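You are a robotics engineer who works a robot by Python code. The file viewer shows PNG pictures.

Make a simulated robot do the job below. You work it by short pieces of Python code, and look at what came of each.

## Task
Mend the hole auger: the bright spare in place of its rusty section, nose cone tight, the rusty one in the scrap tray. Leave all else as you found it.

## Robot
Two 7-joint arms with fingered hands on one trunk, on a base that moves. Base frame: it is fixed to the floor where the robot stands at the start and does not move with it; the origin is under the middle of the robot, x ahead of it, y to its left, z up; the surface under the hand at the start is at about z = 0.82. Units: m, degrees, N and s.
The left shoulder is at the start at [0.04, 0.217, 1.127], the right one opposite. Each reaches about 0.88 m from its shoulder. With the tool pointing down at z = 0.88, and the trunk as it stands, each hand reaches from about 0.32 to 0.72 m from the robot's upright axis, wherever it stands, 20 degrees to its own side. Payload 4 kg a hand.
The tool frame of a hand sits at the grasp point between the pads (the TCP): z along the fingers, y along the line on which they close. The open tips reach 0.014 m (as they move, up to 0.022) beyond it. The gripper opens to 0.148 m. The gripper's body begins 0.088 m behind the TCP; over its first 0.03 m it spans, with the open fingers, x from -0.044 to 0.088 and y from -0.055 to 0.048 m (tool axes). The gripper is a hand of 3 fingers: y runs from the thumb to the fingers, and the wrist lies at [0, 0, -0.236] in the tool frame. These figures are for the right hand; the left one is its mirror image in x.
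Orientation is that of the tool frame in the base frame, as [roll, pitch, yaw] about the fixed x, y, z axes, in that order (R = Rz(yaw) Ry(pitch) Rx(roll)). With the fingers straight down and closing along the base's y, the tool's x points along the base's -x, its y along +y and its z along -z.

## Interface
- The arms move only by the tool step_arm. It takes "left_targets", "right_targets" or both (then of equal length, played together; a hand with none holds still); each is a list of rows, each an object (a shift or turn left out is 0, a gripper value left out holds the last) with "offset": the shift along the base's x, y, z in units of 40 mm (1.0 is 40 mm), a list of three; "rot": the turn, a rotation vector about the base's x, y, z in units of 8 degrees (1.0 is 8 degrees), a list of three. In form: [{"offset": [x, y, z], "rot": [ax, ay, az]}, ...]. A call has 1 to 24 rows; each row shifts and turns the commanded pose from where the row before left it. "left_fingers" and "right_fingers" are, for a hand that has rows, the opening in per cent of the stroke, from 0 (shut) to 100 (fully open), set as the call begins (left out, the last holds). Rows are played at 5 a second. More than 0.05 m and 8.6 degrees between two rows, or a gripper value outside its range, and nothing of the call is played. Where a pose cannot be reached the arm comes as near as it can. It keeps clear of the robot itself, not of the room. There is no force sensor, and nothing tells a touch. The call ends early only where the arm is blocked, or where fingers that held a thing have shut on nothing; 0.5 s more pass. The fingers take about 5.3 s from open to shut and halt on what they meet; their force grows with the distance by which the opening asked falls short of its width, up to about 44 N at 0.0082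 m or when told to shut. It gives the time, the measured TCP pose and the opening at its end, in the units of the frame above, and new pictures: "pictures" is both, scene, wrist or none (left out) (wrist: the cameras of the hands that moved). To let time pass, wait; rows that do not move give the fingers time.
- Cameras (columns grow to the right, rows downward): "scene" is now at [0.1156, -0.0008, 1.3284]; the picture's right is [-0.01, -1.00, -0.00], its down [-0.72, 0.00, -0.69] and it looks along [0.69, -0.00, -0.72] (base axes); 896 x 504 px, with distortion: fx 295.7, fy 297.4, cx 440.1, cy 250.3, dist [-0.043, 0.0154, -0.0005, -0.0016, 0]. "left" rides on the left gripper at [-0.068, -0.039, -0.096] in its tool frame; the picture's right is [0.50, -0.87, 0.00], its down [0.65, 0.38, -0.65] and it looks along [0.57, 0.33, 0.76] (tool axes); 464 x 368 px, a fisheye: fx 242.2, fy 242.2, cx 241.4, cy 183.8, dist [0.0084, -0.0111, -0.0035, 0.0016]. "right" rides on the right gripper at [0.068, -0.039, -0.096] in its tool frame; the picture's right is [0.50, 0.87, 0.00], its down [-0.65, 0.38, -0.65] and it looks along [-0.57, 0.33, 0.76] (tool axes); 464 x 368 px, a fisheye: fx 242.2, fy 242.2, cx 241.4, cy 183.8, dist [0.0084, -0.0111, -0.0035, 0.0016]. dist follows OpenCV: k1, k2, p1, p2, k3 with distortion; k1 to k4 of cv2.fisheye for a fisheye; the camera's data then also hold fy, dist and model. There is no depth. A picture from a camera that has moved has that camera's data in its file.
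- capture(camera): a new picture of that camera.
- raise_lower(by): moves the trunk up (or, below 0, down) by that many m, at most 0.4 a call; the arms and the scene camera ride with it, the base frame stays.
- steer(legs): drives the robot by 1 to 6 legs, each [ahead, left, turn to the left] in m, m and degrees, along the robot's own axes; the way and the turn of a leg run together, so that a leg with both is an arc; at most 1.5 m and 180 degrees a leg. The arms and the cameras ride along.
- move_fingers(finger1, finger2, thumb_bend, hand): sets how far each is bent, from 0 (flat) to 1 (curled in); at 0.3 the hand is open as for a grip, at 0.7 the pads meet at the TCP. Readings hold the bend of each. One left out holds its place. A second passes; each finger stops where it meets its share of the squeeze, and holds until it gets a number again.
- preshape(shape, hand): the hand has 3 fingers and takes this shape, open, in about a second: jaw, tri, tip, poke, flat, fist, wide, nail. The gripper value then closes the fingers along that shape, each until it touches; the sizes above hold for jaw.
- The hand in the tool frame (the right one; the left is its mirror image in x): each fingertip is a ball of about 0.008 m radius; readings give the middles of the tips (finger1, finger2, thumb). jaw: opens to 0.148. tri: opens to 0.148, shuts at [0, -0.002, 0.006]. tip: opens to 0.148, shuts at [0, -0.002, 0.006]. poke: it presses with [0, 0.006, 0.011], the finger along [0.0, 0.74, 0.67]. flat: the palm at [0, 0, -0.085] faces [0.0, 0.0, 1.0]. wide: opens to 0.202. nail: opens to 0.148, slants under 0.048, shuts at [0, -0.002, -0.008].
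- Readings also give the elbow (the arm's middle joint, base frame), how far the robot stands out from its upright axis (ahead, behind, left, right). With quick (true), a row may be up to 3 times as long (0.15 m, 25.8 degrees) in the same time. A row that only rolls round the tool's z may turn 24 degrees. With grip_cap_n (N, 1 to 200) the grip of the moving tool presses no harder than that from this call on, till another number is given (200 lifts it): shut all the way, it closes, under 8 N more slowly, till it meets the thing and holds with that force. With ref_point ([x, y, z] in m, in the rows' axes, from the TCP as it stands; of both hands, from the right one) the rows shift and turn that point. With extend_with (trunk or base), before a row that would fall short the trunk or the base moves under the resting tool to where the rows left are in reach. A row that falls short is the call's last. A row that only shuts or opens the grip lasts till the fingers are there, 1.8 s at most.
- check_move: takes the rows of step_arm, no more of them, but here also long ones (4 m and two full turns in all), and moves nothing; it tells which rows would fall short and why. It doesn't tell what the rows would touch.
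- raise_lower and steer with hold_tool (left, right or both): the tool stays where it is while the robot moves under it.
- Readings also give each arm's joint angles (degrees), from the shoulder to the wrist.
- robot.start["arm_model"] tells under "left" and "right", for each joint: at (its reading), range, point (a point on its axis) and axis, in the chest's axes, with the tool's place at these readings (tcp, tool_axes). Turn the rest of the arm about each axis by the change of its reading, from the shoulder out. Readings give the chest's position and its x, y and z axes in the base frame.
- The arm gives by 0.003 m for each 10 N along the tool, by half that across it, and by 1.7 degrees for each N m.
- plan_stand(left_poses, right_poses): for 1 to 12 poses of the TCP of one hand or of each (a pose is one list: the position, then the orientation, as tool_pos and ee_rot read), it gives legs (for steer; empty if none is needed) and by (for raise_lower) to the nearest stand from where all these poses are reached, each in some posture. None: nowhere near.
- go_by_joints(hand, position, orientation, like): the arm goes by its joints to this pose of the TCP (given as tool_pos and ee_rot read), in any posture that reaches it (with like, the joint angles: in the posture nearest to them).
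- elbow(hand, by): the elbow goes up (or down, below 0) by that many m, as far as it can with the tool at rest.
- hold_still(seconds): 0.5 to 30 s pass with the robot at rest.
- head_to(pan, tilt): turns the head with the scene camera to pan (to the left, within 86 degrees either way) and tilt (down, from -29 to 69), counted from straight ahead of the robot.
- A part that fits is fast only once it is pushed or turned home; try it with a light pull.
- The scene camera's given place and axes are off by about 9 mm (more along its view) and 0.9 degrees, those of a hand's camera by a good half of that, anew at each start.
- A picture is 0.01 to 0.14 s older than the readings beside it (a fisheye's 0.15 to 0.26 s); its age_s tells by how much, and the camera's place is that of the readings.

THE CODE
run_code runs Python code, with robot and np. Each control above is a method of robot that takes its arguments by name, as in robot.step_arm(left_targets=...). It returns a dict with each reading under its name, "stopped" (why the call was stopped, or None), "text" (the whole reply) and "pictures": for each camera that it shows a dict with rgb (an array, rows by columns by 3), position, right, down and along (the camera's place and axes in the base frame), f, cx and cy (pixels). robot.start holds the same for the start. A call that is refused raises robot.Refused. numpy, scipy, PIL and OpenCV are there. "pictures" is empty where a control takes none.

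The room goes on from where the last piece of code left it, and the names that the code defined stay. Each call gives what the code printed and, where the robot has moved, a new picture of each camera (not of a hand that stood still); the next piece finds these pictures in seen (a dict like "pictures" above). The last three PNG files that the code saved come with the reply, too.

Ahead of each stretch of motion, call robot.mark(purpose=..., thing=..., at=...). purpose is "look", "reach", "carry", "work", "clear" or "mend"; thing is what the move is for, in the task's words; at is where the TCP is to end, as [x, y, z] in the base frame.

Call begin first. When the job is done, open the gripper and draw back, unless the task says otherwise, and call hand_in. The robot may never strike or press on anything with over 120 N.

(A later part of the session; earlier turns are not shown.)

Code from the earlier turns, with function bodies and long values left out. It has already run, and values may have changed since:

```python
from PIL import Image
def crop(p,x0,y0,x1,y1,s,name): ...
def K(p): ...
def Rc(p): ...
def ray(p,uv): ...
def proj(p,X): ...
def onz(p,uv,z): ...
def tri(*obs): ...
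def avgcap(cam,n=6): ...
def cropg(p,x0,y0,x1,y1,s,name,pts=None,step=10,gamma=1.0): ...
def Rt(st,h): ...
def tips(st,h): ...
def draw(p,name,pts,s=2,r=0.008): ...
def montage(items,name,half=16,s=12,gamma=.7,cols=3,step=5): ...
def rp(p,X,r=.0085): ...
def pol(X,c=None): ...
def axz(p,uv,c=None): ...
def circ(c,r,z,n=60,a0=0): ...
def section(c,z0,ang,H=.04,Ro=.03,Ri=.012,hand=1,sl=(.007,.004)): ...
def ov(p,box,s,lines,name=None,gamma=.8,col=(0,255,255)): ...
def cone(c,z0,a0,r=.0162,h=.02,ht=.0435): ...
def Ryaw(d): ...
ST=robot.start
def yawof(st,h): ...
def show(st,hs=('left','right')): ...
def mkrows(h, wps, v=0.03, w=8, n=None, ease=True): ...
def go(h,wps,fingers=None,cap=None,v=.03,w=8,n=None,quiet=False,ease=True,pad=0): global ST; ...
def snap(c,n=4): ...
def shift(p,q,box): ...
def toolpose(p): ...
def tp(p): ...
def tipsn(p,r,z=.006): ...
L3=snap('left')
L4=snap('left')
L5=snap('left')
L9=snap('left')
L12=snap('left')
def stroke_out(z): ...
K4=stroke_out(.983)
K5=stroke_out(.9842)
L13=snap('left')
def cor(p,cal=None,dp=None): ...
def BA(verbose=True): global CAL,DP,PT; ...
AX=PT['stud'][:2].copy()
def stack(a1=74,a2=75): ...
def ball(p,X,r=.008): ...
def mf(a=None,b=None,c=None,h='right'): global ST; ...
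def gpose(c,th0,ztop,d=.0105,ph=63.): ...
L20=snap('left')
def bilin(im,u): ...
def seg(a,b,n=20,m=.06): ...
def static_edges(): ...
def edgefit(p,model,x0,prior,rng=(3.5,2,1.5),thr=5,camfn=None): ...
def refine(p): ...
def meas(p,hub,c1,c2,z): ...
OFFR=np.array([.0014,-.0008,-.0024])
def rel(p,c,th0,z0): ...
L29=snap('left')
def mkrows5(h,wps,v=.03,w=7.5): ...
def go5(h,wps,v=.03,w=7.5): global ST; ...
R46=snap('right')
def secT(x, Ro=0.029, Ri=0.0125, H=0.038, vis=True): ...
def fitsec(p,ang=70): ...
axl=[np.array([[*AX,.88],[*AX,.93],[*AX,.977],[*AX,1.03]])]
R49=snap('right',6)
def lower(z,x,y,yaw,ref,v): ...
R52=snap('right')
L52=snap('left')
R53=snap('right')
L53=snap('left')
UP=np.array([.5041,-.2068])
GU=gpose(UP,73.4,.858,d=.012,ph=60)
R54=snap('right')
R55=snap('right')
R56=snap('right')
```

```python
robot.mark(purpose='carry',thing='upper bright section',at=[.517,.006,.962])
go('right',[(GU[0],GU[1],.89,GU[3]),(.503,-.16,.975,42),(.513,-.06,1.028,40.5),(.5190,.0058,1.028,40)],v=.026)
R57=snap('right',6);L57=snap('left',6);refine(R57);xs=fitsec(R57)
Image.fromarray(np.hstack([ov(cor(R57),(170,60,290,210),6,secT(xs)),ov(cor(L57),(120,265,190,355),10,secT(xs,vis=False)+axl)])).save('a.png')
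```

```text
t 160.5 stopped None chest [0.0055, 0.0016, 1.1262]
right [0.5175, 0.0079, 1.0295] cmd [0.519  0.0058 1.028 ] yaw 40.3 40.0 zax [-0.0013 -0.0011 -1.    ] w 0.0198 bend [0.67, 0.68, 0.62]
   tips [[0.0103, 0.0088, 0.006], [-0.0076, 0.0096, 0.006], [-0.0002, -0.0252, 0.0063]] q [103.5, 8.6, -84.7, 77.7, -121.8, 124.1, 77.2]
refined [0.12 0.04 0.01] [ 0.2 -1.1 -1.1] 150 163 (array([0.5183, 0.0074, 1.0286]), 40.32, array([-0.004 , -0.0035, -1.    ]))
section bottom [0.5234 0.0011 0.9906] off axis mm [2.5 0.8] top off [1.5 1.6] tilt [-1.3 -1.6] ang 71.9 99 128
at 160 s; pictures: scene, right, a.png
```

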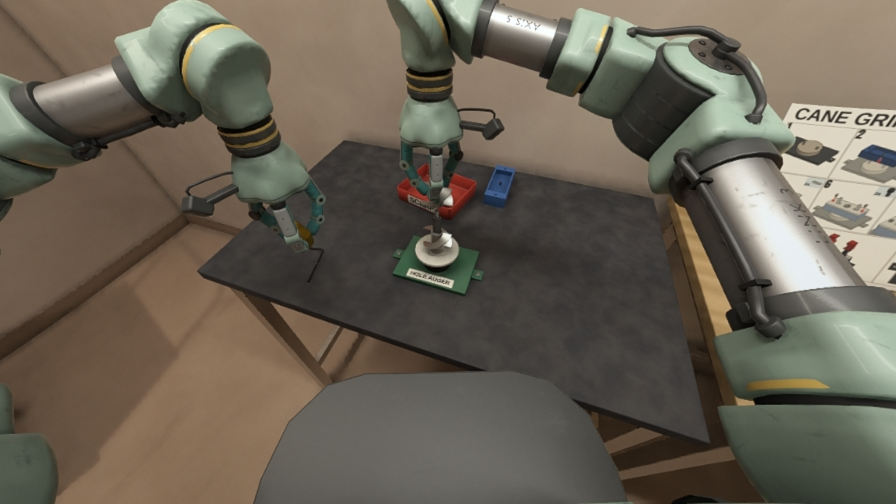

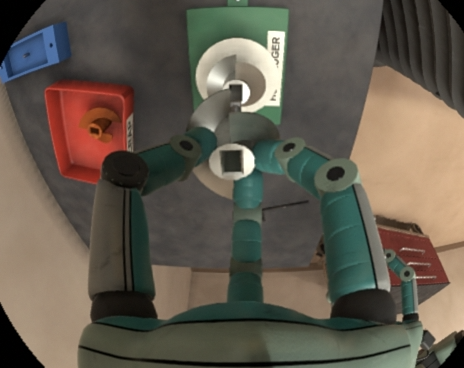

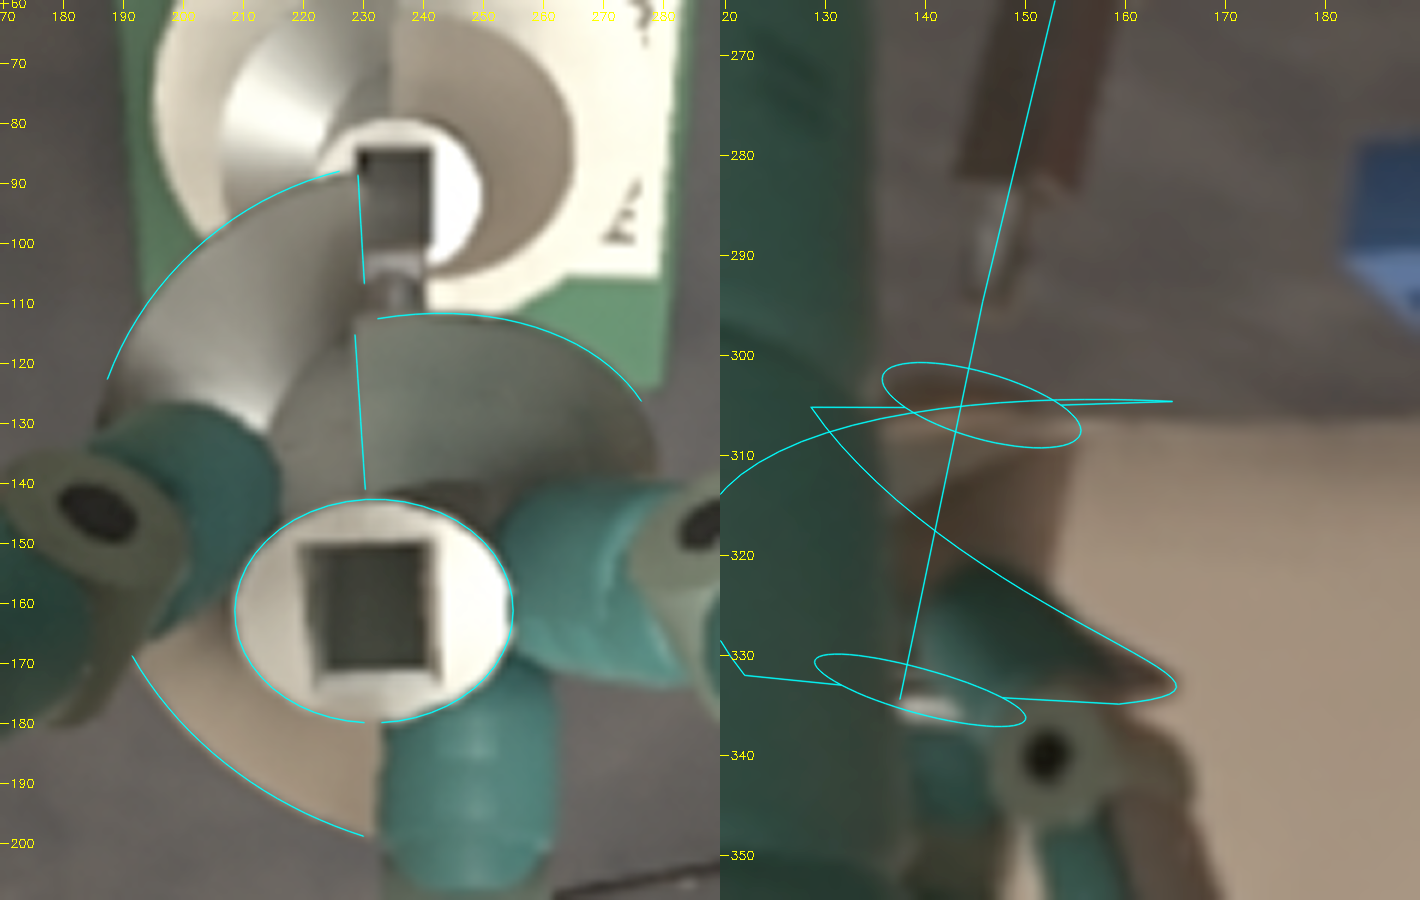

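```python
go('right',[(.5169,.0059,1.02,39.2),(.5169,.0059,1.003,39.2)],v=.006)
R58=snap('right',6);L58=snap('left',6);refine(R58);xs=fitsec(R58);print(shift(R57,R58,(208,140,254,180)))
Image.fromarray(np.hstack([ov(cor(R58),(170,60,290,210),6,secT(xs)),ov(cor(L58),(120,250,190,340),10,[])])).save('a.png')
```

```text
t 162.4 stopped None chest [0.0055, 0.0015, 1.1262]
right [0.5155, 0.0062, 1.0057] cmd [0.5169 0.0059 1.003 ] yaw 39.4 39.2 zax [-0.0038 -0.0009 -1.    ] w 0.0198 bend [0.67, 0.68, 0.62]
   tips [[0.0103, 0.0088, 0.006], [-0.0076, 0.0096, 0.006], [-0.0002, -0.0252, 0.0063]] q [100.8, 9.3, -84.7, 80.2, -122.9, 122.4, 80.4]
refined [0.01 0.03 0.01] [-0.6 -0.3 -1.3] 145 162 (array([0.5151, 0.006 , 1.0049]), 39.51, array([-0.0048, -0.0047, -1.    ]))
section bottom [ 0.5202 -0.0003  0.9668] off axis mm [-0.6 -0.6] top off [-1.7  0.3] tilt [-1.3 -1.6] ang 71.0 96 126
[ 0.03264159 -0.03065183]
at 162 s; pictures: scene, right, a.png
```

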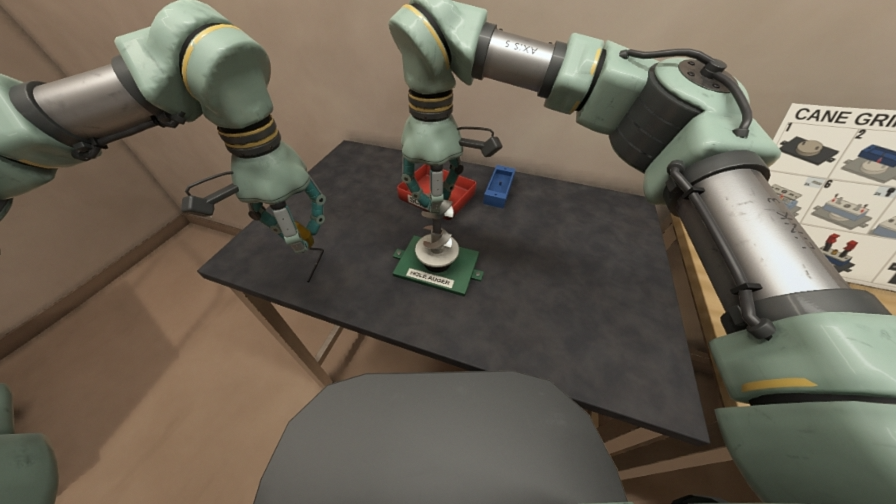

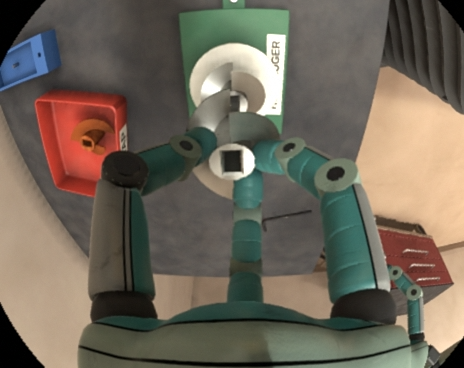

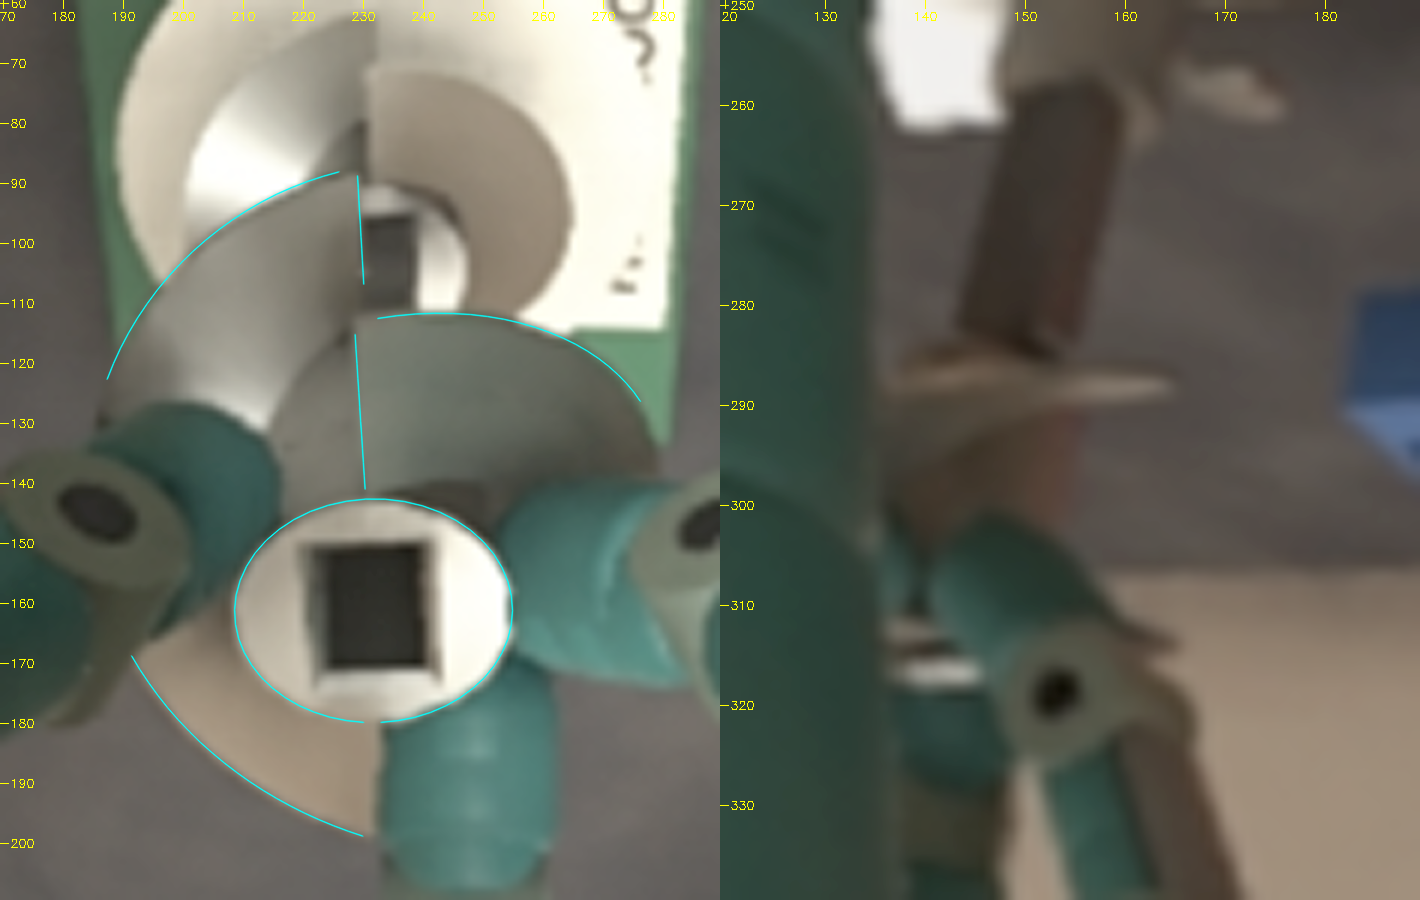

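```python
go('right',[(.5177,.0068,1.001,39.2)],quiet=True)
R59,xs,ok=lower(.991,.5177,.0068,39.2,R58,.003)
if ok: R59,xs,ok=lower(.968,.5182,.0064,39.2,R58,.006)
if ok: R59,xs,ok=lower(.9592,.5184,.0062,39.2,R58,.003)
L59=snap('left')
Image.fromarray(np.hstack([ov(cor(R59),(170,60,290,210),6,secT(xs)),ov(cor(L59),(120,225,190,315),10,[])])).save('a.png')
```

```text
refined [0.   0.07 0.03] [ 0.7 -0.2 -0.5] 142 165 (array([0.5163, 0.0072, 0.9932]), 39.48, array([-0.006 , -0.0045, -1.    ]))
section bottom [0.5215 0.001  0.9546] off axis mm [0.7 0.6] top off [-0.3  1.8] tilt [-1.8 -1.5] ang 70.9 97 121
z [0.5165, 0.0084, 0.9946] 0.991 in-hand shift [-0.12334102  0.00481957] [[0.0103, 0.0088, 0.006], [-0.0076, 0.0096, 0.006], [-0.0002, -0.0252, 0.0063]]
refined [-0.02  0.06  0.02] [-0.  -0.5 -0.5] 128 149 (array([0.5164, 0.0064, 0.9707]), 39.43, array([-0.0063, -0.0045, -1.    ]))
section bottom [0.5216 0.0002 0.932 ] off axis mm [ 0.7 -0.1] top off [-0.1  1.3] tilt [-2.1 -1.3] ang 70.7 107 120
z [0.5162, 0.0079, 0.9713] 0.968 in-hand shift [-0.01069898  0.20411947] [[0.0103, 0.0088, 0.006], [-0.0076, 0.0096, 0.006], [-0.0002, -0.0252, 0.0063]]
refined [ 0.01 -0.    0.03] [-0.1 -0.4 -1.9] 129 155 (array([0.5167, 0.0065, 0.9625]), 39.47, array([-0.006 , -0.0051, -1.    ]))
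section bottom [0.5219 0.0002 0.9239] off axis mm [ 1.  -0.1] top off [0.2 1.3] tilt [-2.2 -1.3] ang 70.4 101 112
z [0.5173, 0.0065, 0.9625] 0.9592 in-hand shift [-0.46764678  0.32229176] [[0.0103, 0.0088, 0.006], [-0.0076, 0.0096, 0.006], [-0.0002, -0.0252, 0.0063]]
at 168 s; pictures: scene, right, a.png
```

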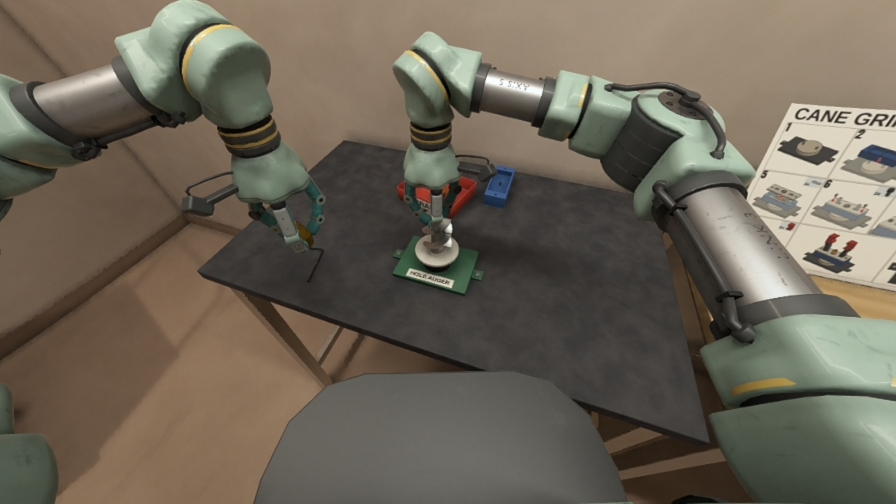

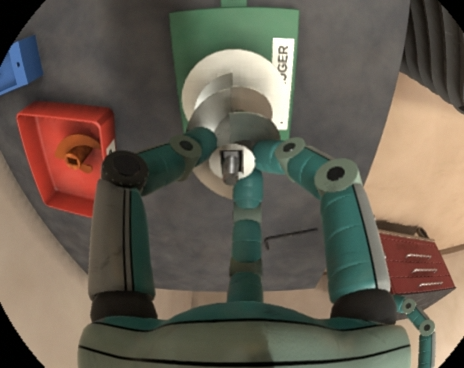

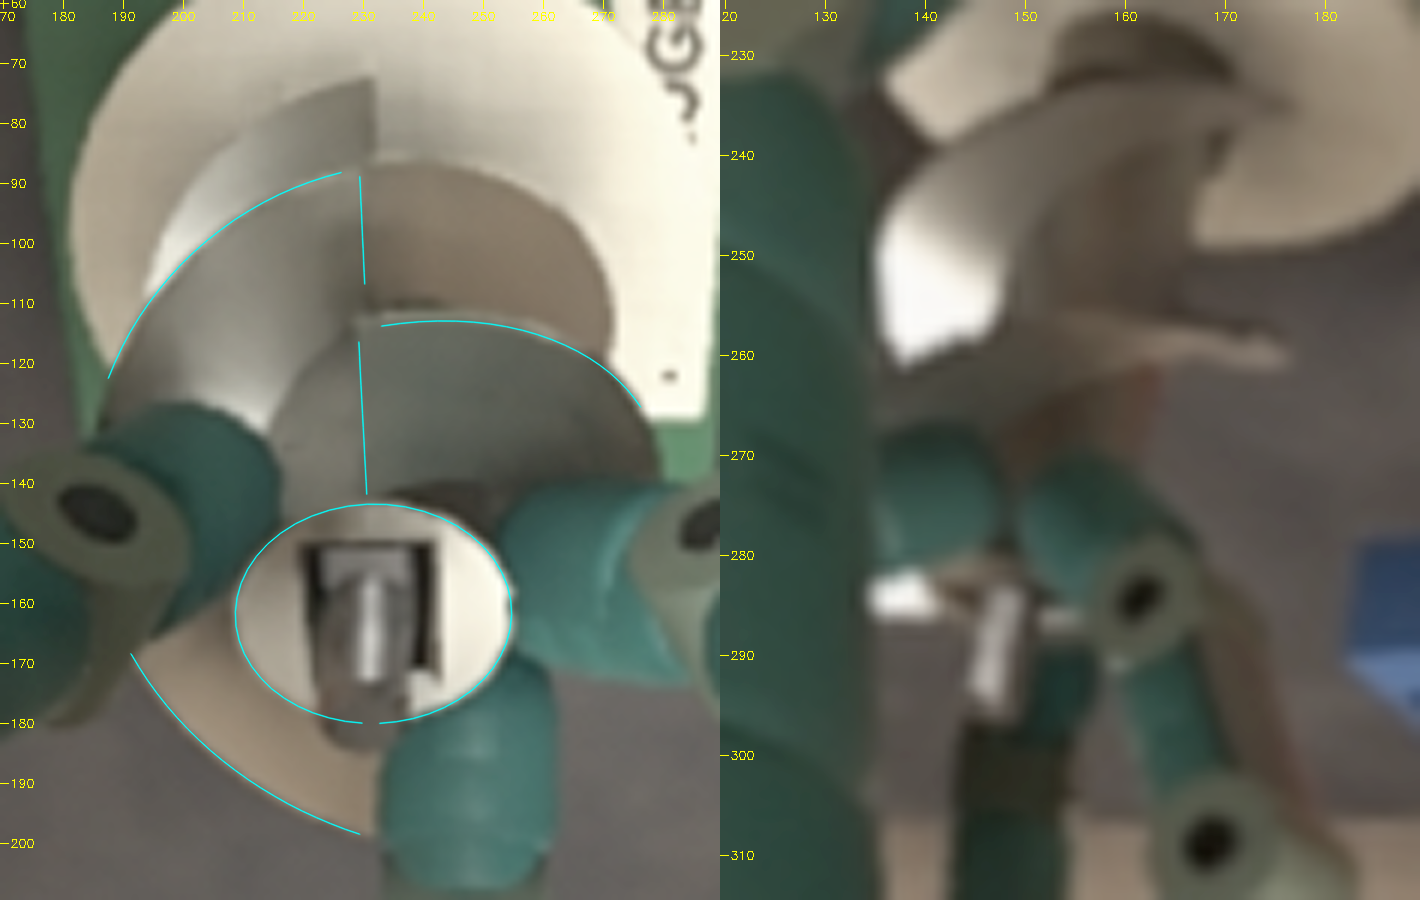

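```python
robot.mark(purpose='clear',thing='upper bright section',at=[.395,-.2,1.03])
mf(.668,.668,.555)
go('right',[(.5152,.0082,.9615,39.2),(.5150,.0084,.972,39.2)],v=.004,quiet=True,ease=False)
R60=snap('right');refine(R60)
go('right',[(.5148,.0084,1.008,39.2)],v=.014,quiet=True)
R61=snap('right');refine(R61)
go('right',[(.495,-.03,1.025,41),(.395,-.2,1.03,45)],fingers=100,cap=200,v=.025,pad=2)
R62=snap('right',6);L62=snap('left',6);S62=snap('scene',6);refine(R62)
Image.fromarray(np.hstack([ov(cor(p),(120,215,195,305),9,[]) for p in (L20,L62)])).save('b.png')
ov(cor(R61),(170,30,290,170),6,[],'a.png')
```

```text
stopped None bend [0.67, 0.66, 0.54] r [0.0151 0.0161 0.0384] z [0.0048 0.0066 0.0062] [0.5164, 0.0079, 0.9606]
refined [ 0.04  0.06 -0.01] [-0.4 -0.9 -1.7] 134 155 (array([0.513 , 0.0088, 0.9735]), 39.47, array([-0.0048, -0.0051, -1.    ]))
refined [-0.    0.08  0.02] [ 0.1 -0.4 -0.1] 148 171 (array([0.513 , 0.0093, 1.0092]), 39.48, array([-0.0062, -0.0048, -1.    ]))
t 176.9 stopped None chest [0.0056, 0.0004, 1.1265]
right [0.3934, -0.2001, 1.0327] cmd [ 0.395 -0.2    1.03 ] yaw 45.2 45.0 zax [ 0.0012  0.0012 -1.    ] w 0.1472 bend [0.3, 0.3, 0.3]
   tips [[0.0722, 0.0412, 0.0059], [-0.0717, 0.0405, 0.0064], [-0.0007, -0.0821, 0.0058]] q [104.4, 45.7, -79.2, 121.0, -116.1, 128.1, 77.4]
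refined [-0.04  0.07  0.01] [-0.   0.5  0.7] 164 196 (array([ 0.3938, -0.198 ,  1.0326]), 45.15, array([-0.0016,  0.0012, -1.    ]))
at 177 s; pictures: scene, right, b.png, a.png
```

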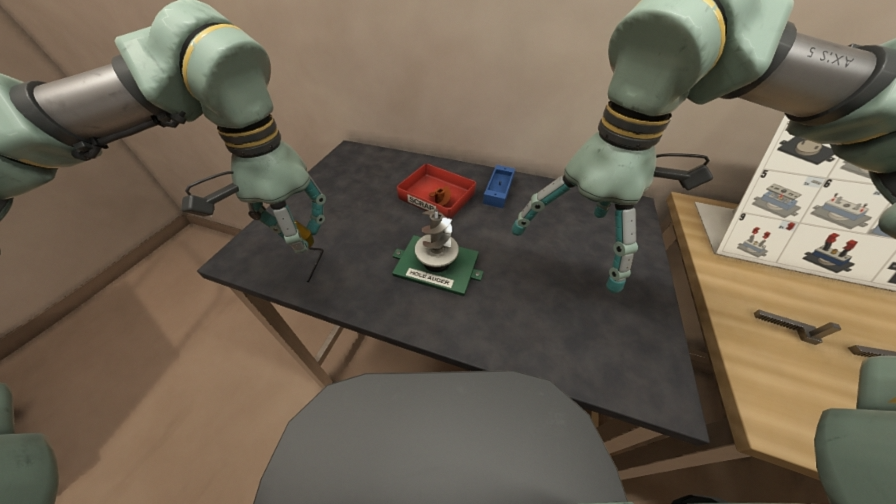

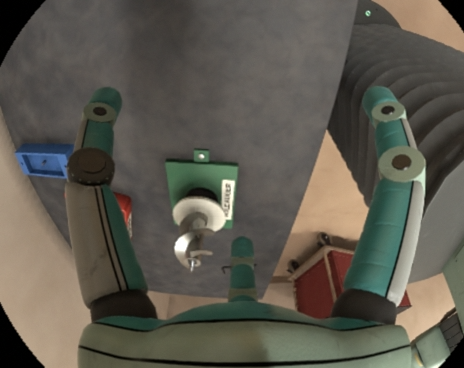

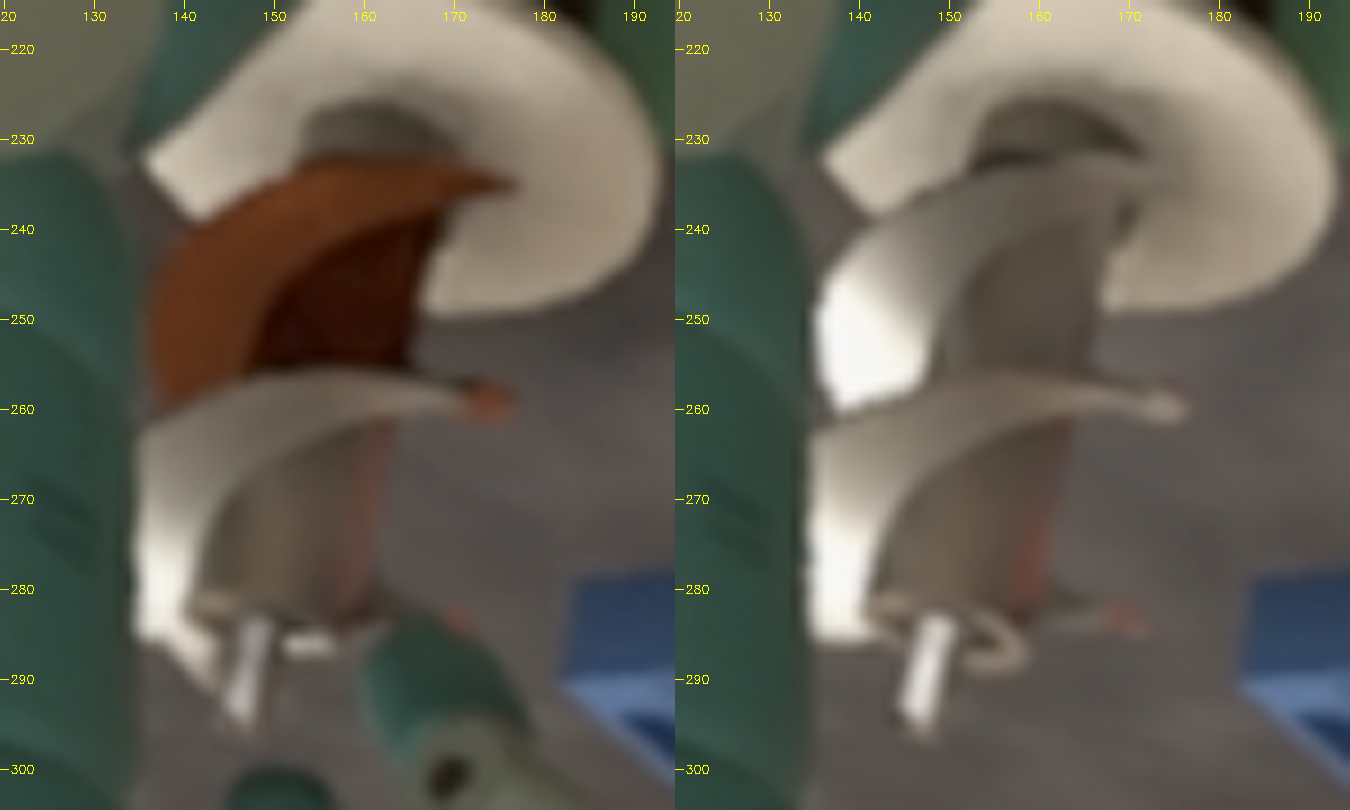

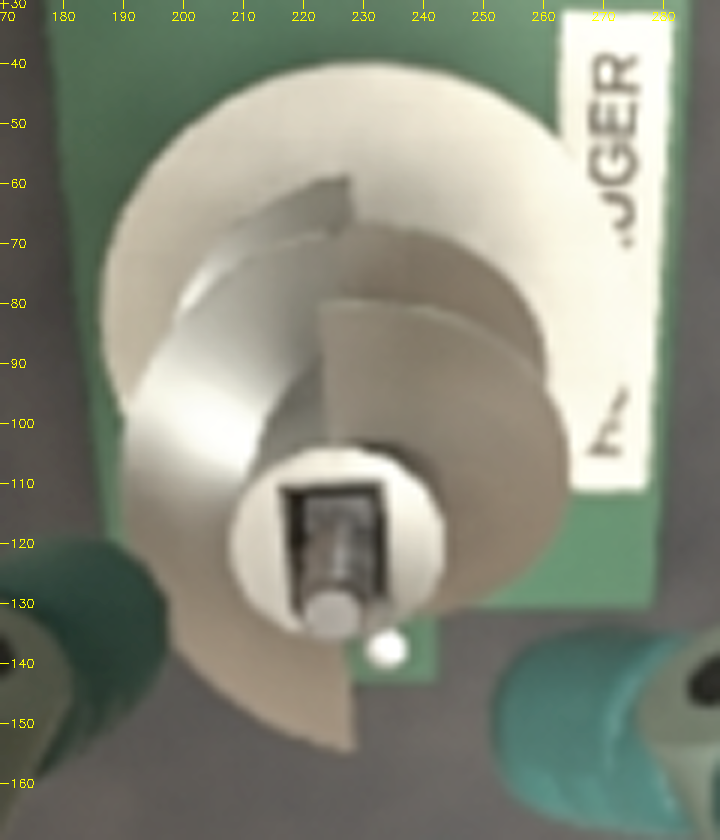

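```python
robot.mark(purpose='carry',thing='nose cone',at=[AX[0],AX[1],.987])
go('left',[(.49,.085,1.028,195),(.5222,.0013,1.028,208.5),(.5222,.0013,1.008,208.5)],v=.025)
L63=snap('left',6);R63=snap('right',6)
for p in (L3,L4,L5,L9,L12,K4[2],K5[1],K5[2],L63): refine(p)
print('cone in hand',shift(L13,L63,(222,150,268,235)),shift(K5[2],L63,(222,150,268,235)))
Image.fromarray(np.hstack([ov(cor(p),(190,60,300,260),4,[]) for p in(K5[2],L13,L63)])).save('a.png')
ov(cor(R63),(155,215,235,310),9,[],'b.png')
```

```text
t 180.0 stopped None chest [0.0059, 0.0002, 1.1257]
left [0.5197, 0.0008, 1.0101] cmd [0.5222 0.0013 1.008 ] yaw -151.5 208.5 zax [ 0.0017 -0.0031 -1.    ] w 0.0261 bend [0.64, 0.64, 0.63]
   tips [[-0.0179, 0.0111, 0.005], [0.0168, 0.0105, 0.0053], [-0.0002, -0.0183, 0.0042]] q [97.8, 9.8, -78.9, 80.3, -131.4, 129.5, 143.6]
refined [0.01 0.08 0.06] [ 0.8 -0.7 -0.9] 125 143 (array([0.5192, 0.0003, 0.9804]), -101.54, array([-0.0045,  0.0023, -1.    ]))
refined [-0.01  0.    0.08] [ 1.  -0.  -0.6] 114 138 (array([ 0.5195, -0.0013,  0.9802]), -61.73, array([-0.0012,  0.0013, -1.    ]))
refined [ 0.06 -0.08  0.13] [ 0.2 -0.3 -0.4] 131 170 (array([0.5197, 0.0016, 0.982 ]), -151.65, array([-0.0086,  0.0049, -1.    ]))
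refined [ 0.1  -0.06 -0.01] [-0.3  0.4 -1.4] 152 171 (array([0.5202, 0.0014, 0.9845]), -151.82, array([-0.0048,  0.0007, -1.    ]))
refined [ 0.11 -0.08  0.08] [-0.6 -0.2 -1.5] 143 170 (array([0.5201, 0.0028, 0.9849]), -151.33, array([-0.0085, -0.0013, -1.    ]))
refined [ 0.08 -0.07  0.1 ] [-0.4  0.1 -0.6] 143 166 (array([0.5203, 0.002 , 0.9865]), -151.47, array([-0.006 ,  0.0025, -1.    ]))
refined [0.02 0.04 0.01] [ 0.5 -1.4 -1.5] 130 155 (array([0.5191, 0.0002, 0.9855]), -91.38, array([ 0.0013,  0.0029, -1.    ]))
refined [ 0.12 -0.    0.17] [ 0.9 -1.2 -0.5] 136 165 (array([0.52  , 0.0017, 0.9912]), -151.52, array([-0.0049,  0.002 , -1.    ]))
refined [ 0.07  0.02 -0.06] [0.4 0.7 0.3] 148 177 (array([0.52  , 0.0011, 1.0108]), -151.48, array([ 0.0002, -0.0022, -1.    ]))
cone in hand [1.1970775 1.1481594] [ 1.8432624  -0.41037896]
at 180 s; pictures: scene, left, a.png, b.png
```

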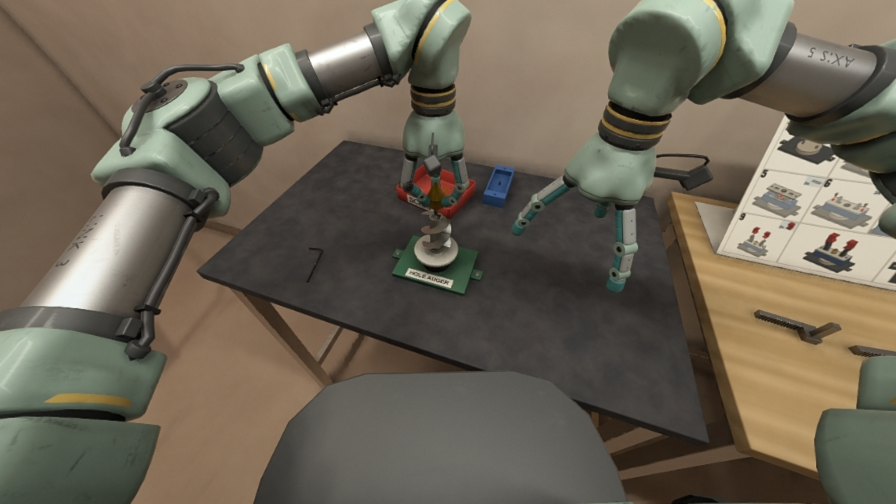

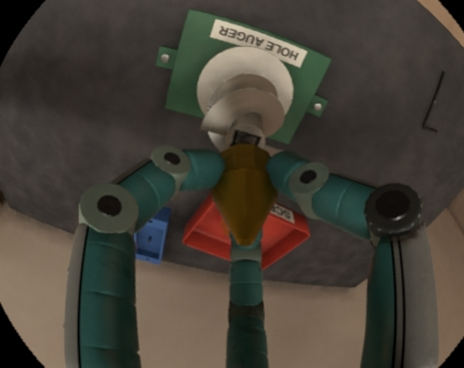

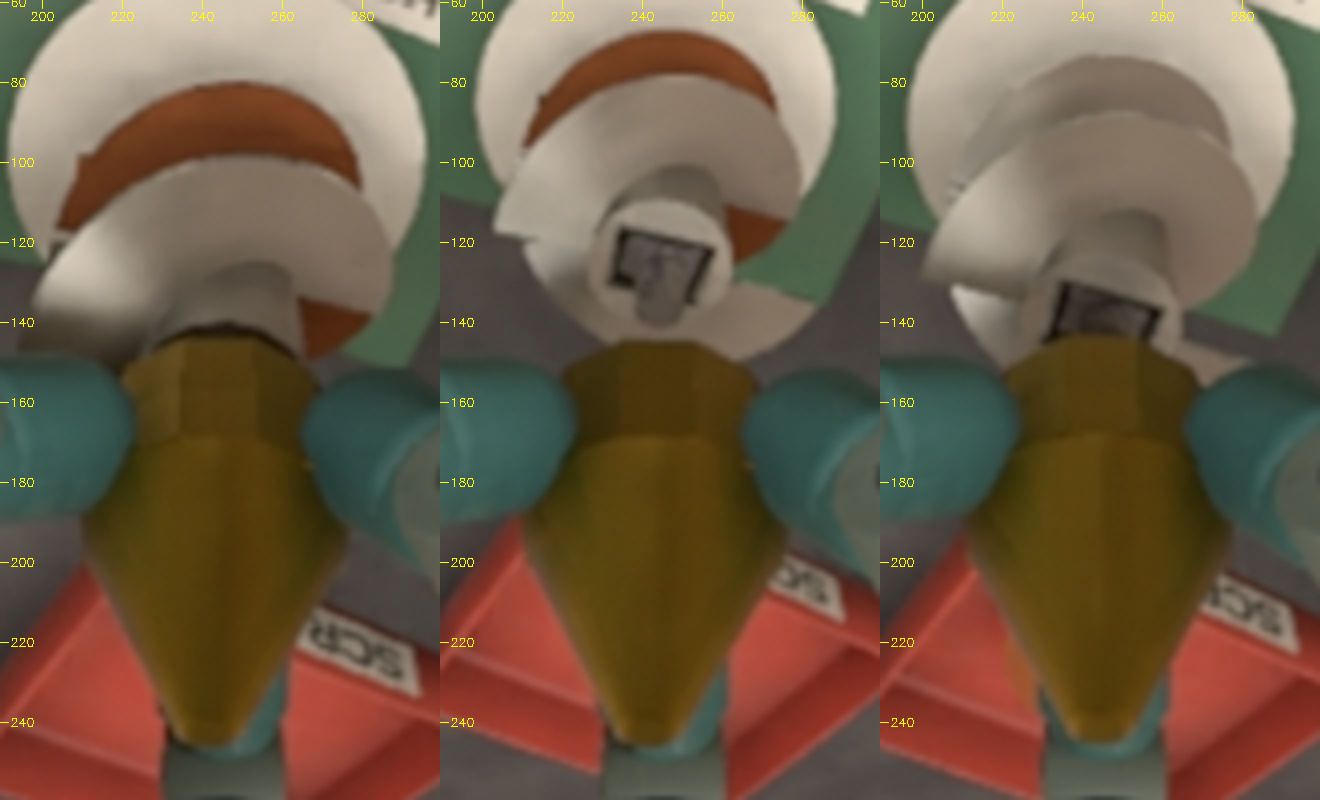

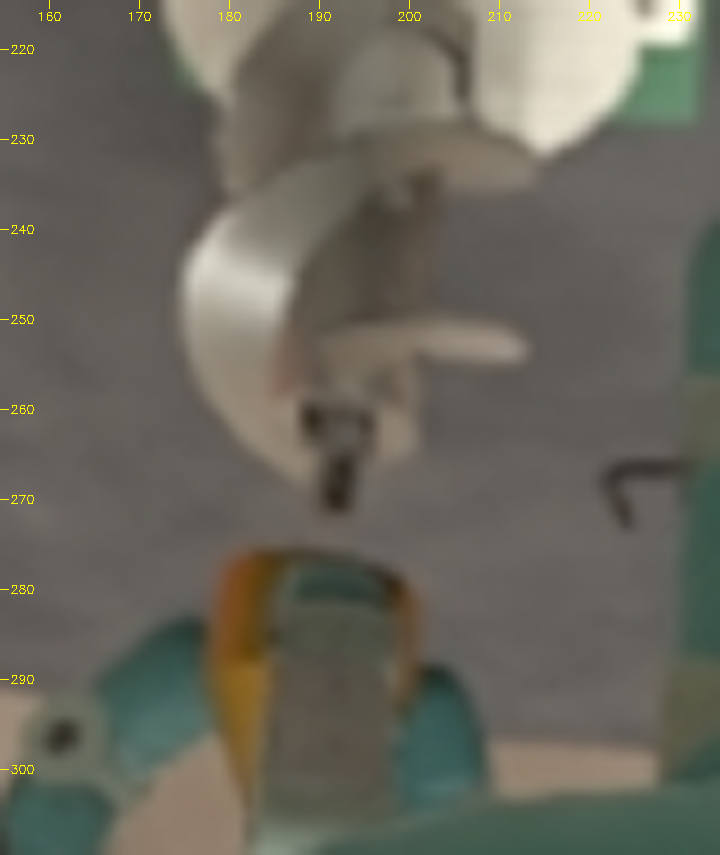

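```python
go('left',[(.5222,.0016,.9895,208.5)],v=.004,quiet=True)
L64=snap('left');e=refine(L64);print(ST['left_tool_pos'])
if e[0][2]<.9935:
    go('left',[(.5222,.0016,.983,208.5)],v=.003)
L65=snap('left');R65=snap('right');refine(L65)
Image.fromarray(np.hstack([ov(cor(p),(190,60,300,260),4,[]) for p in(K4[2],L64,L65)])).save('a.png')
ov(cor(R65),(155,215,235,310),9,[],'b.png')
```

```text
refined [ 0.07  0.01 -0.03] [ 0.3  0.4 -1.5] 152 170 (array([0.5199, 0.0016, 0.993 ]), -151.41, array([-0.0024, -0.0016, -1.    ]))
[0.5197, 0.0015, 0.9927]
t 183.4 stopped None chest [0.0057, -0.0019, 1.1247]
left [0.52, 0.0014, 0.9855] cmd [0.5222 0.0016 0.983 ] yaw -151.4 208.5 zax [ 0.0008 -0.0015 -1.    ] w 0.0262 bend [0.64, 0.64, 0.63]
   tips [[-0.018, 0.0103, 0.0056], [0.0173, 0.0112, 0.0049], [-0.0002, -0.0183, 0.0042]] q [94.4, 10.0, -77.9, 81.6, -134.5, 129.5, 144.2]
refined [ 0.14  0.04 -0.01] [ 0.5 -0.6 -1.7] 144 163 (array([0.5204, 0.002 , 0.9864]), -151.43, array([-0.002 , -0.0016, -1.    ]))
at 183 s; pictures: scene, left, a.png, b.png
```

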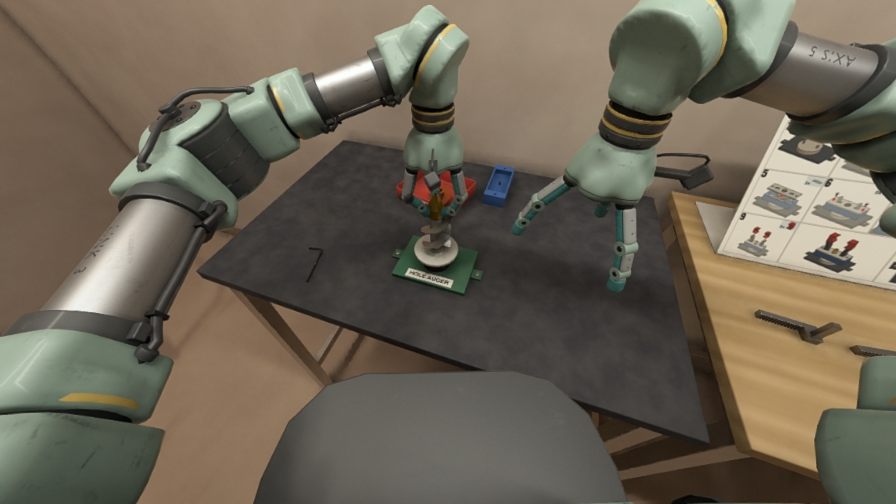

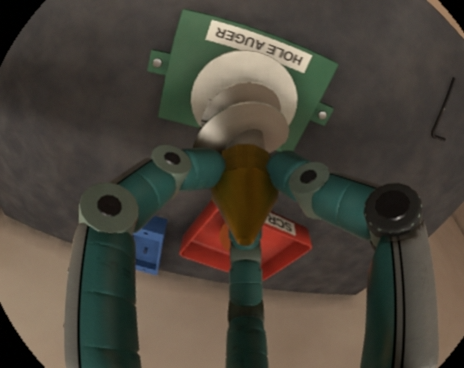

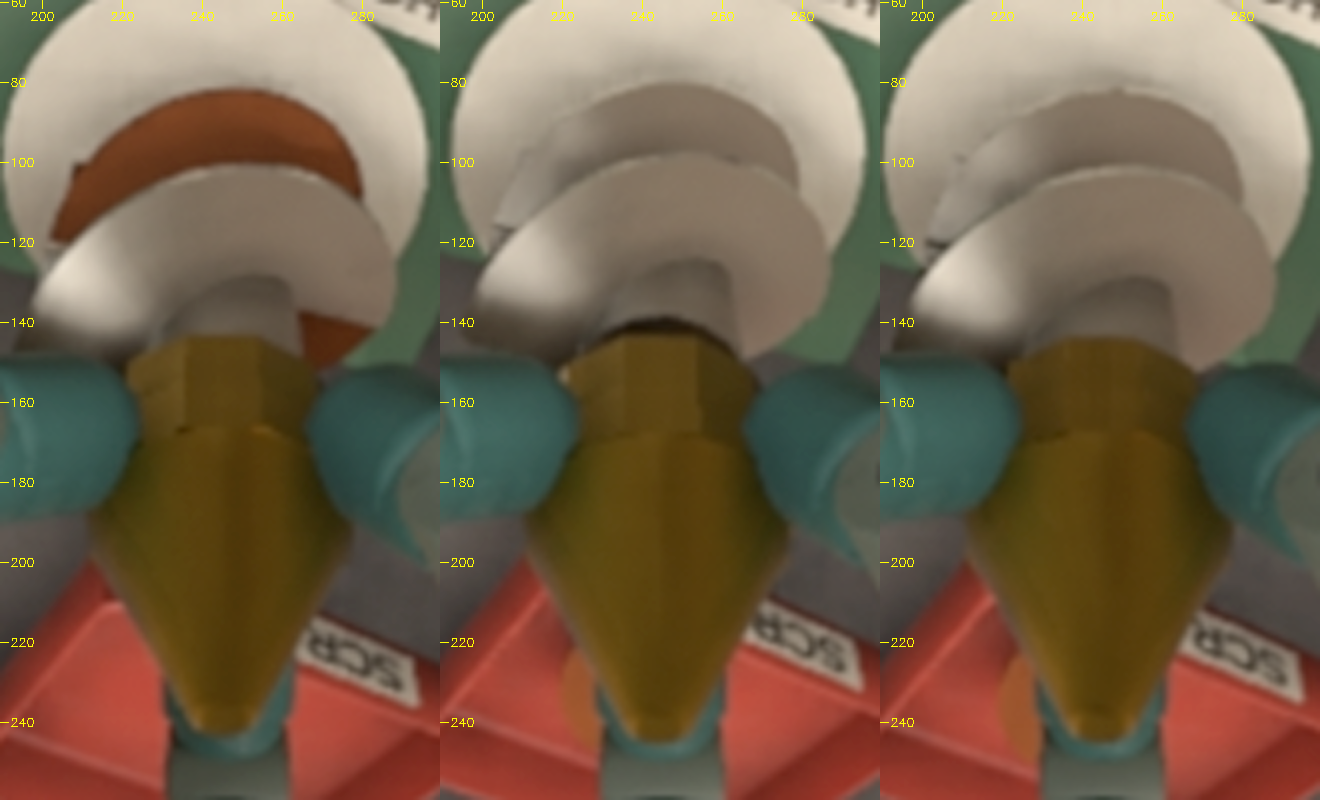

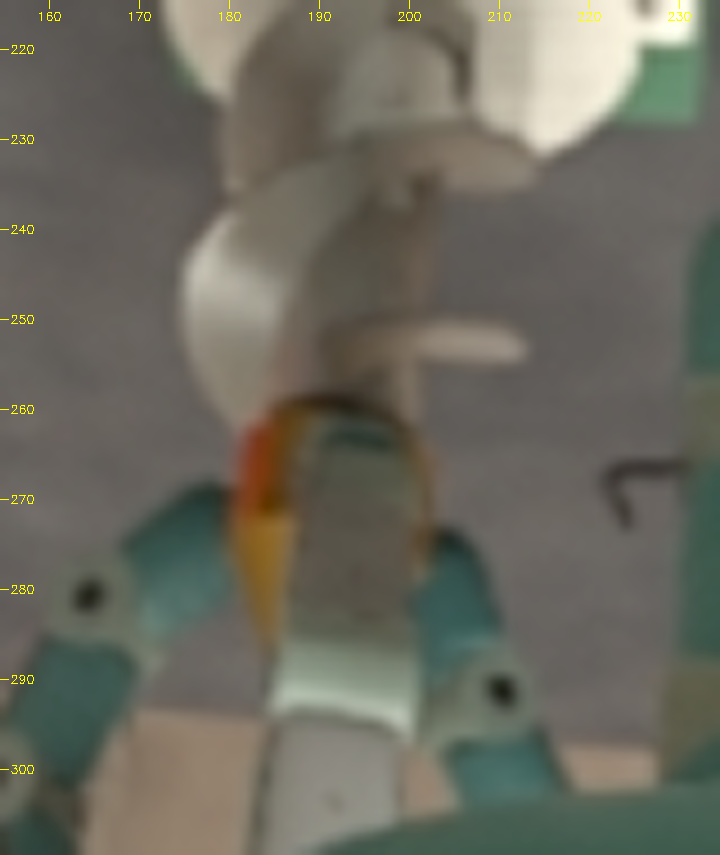

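```python
robot.mark(purpose='work',thing='nose cone',at=[AX[0],AX[1],.980])
go('left',[(.5222,.0016,.981,208.5)],quiet=True)
L66=snap('left');refine(L66);print(ST['left_tool_pos'])
go('left',[(.5222,.0013,.9798,-101.5)],w=18)
L67=snap('left');R67=snap('right');refine(L67)
go('left',[(.5222,.0013,.9862,-101.5)],v=.004)
L68=snap('left');R68=snap('right');refine(L68)
Image.fromarray(np.hstack([ov(cor(p),(190,60,300,260),4,[]) for p in(L66,L67,L68)])).save('a.png')
Image.fromarray(np.hstack([ov(cor(p),(155,225,235,310),9,[]) for p in(R67,R68)])).save('b.png')
```

```text
refined [0.13 0.02 0.  ] [ 0.5 -0.6 -1.7] 147 164 (array([0.5204, 0.0019, 0.9862]), -151.43, array([-0.001 , -0.0021, -1.    ]))
[0.52, 0.0014, 0.9853]
t 188.8 stopped None chest [0.0054, -0.0021, 1.1257]
left [0.5199, 0.0014, 0.9848] cmd [0.5222 0.0013 0.9798] yaw -101.3 -101.5 zax [-0.0024 -0.0031 -1.    ] w 0.0267 bend [0.64, 0.64, 0.63]
   tips [[-0.018, 0.0103, 0.0056], [0.0173, 0.0112, 0.0049], [-0.0002, -0.0183, 0.0042]] q [110.2, 9.7, -104.1, 81.3, -99.3, 99.8, -154.1]
refined [ 0.08  0.05 -0.02] [-0.3 -1.6 -0.8] 122 147 (array([0.5196, 0.001 , 0.9845]), -101.16, array([-0.0051, -0.0035, -1.    ]))
t 189.9 stopped None chest [0.0064, -0.0024, 1.1247]
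left [0.52, 0.0014, 0.9867] cmd [0.5222 0.0013 0.9862] yaw -101.4 -101.5 zax [-0.0055 -0.0007 -1.    ] w 0.0264 bend [0.64, 0.64, 0.63]
   tips [[-0.018, 0.0103, 0.0056], [0.0167, 0.0103, 0.0046], [-0.0008, -0.0197, 0.0055]] q [110.4, 9.7, -104.1, 81.4, -99.2, 100.0, -154.2]
refined [0.07 0.03 0.06] [ 0.4 -0.8 -1.5] 132 149 (array([0.5196, 0.0009, 0.9848]), -101.41, array([-0.0073, -0.0014, -1.    ]))
at 190 s; pictures: scene, left, a.png, b.png
```

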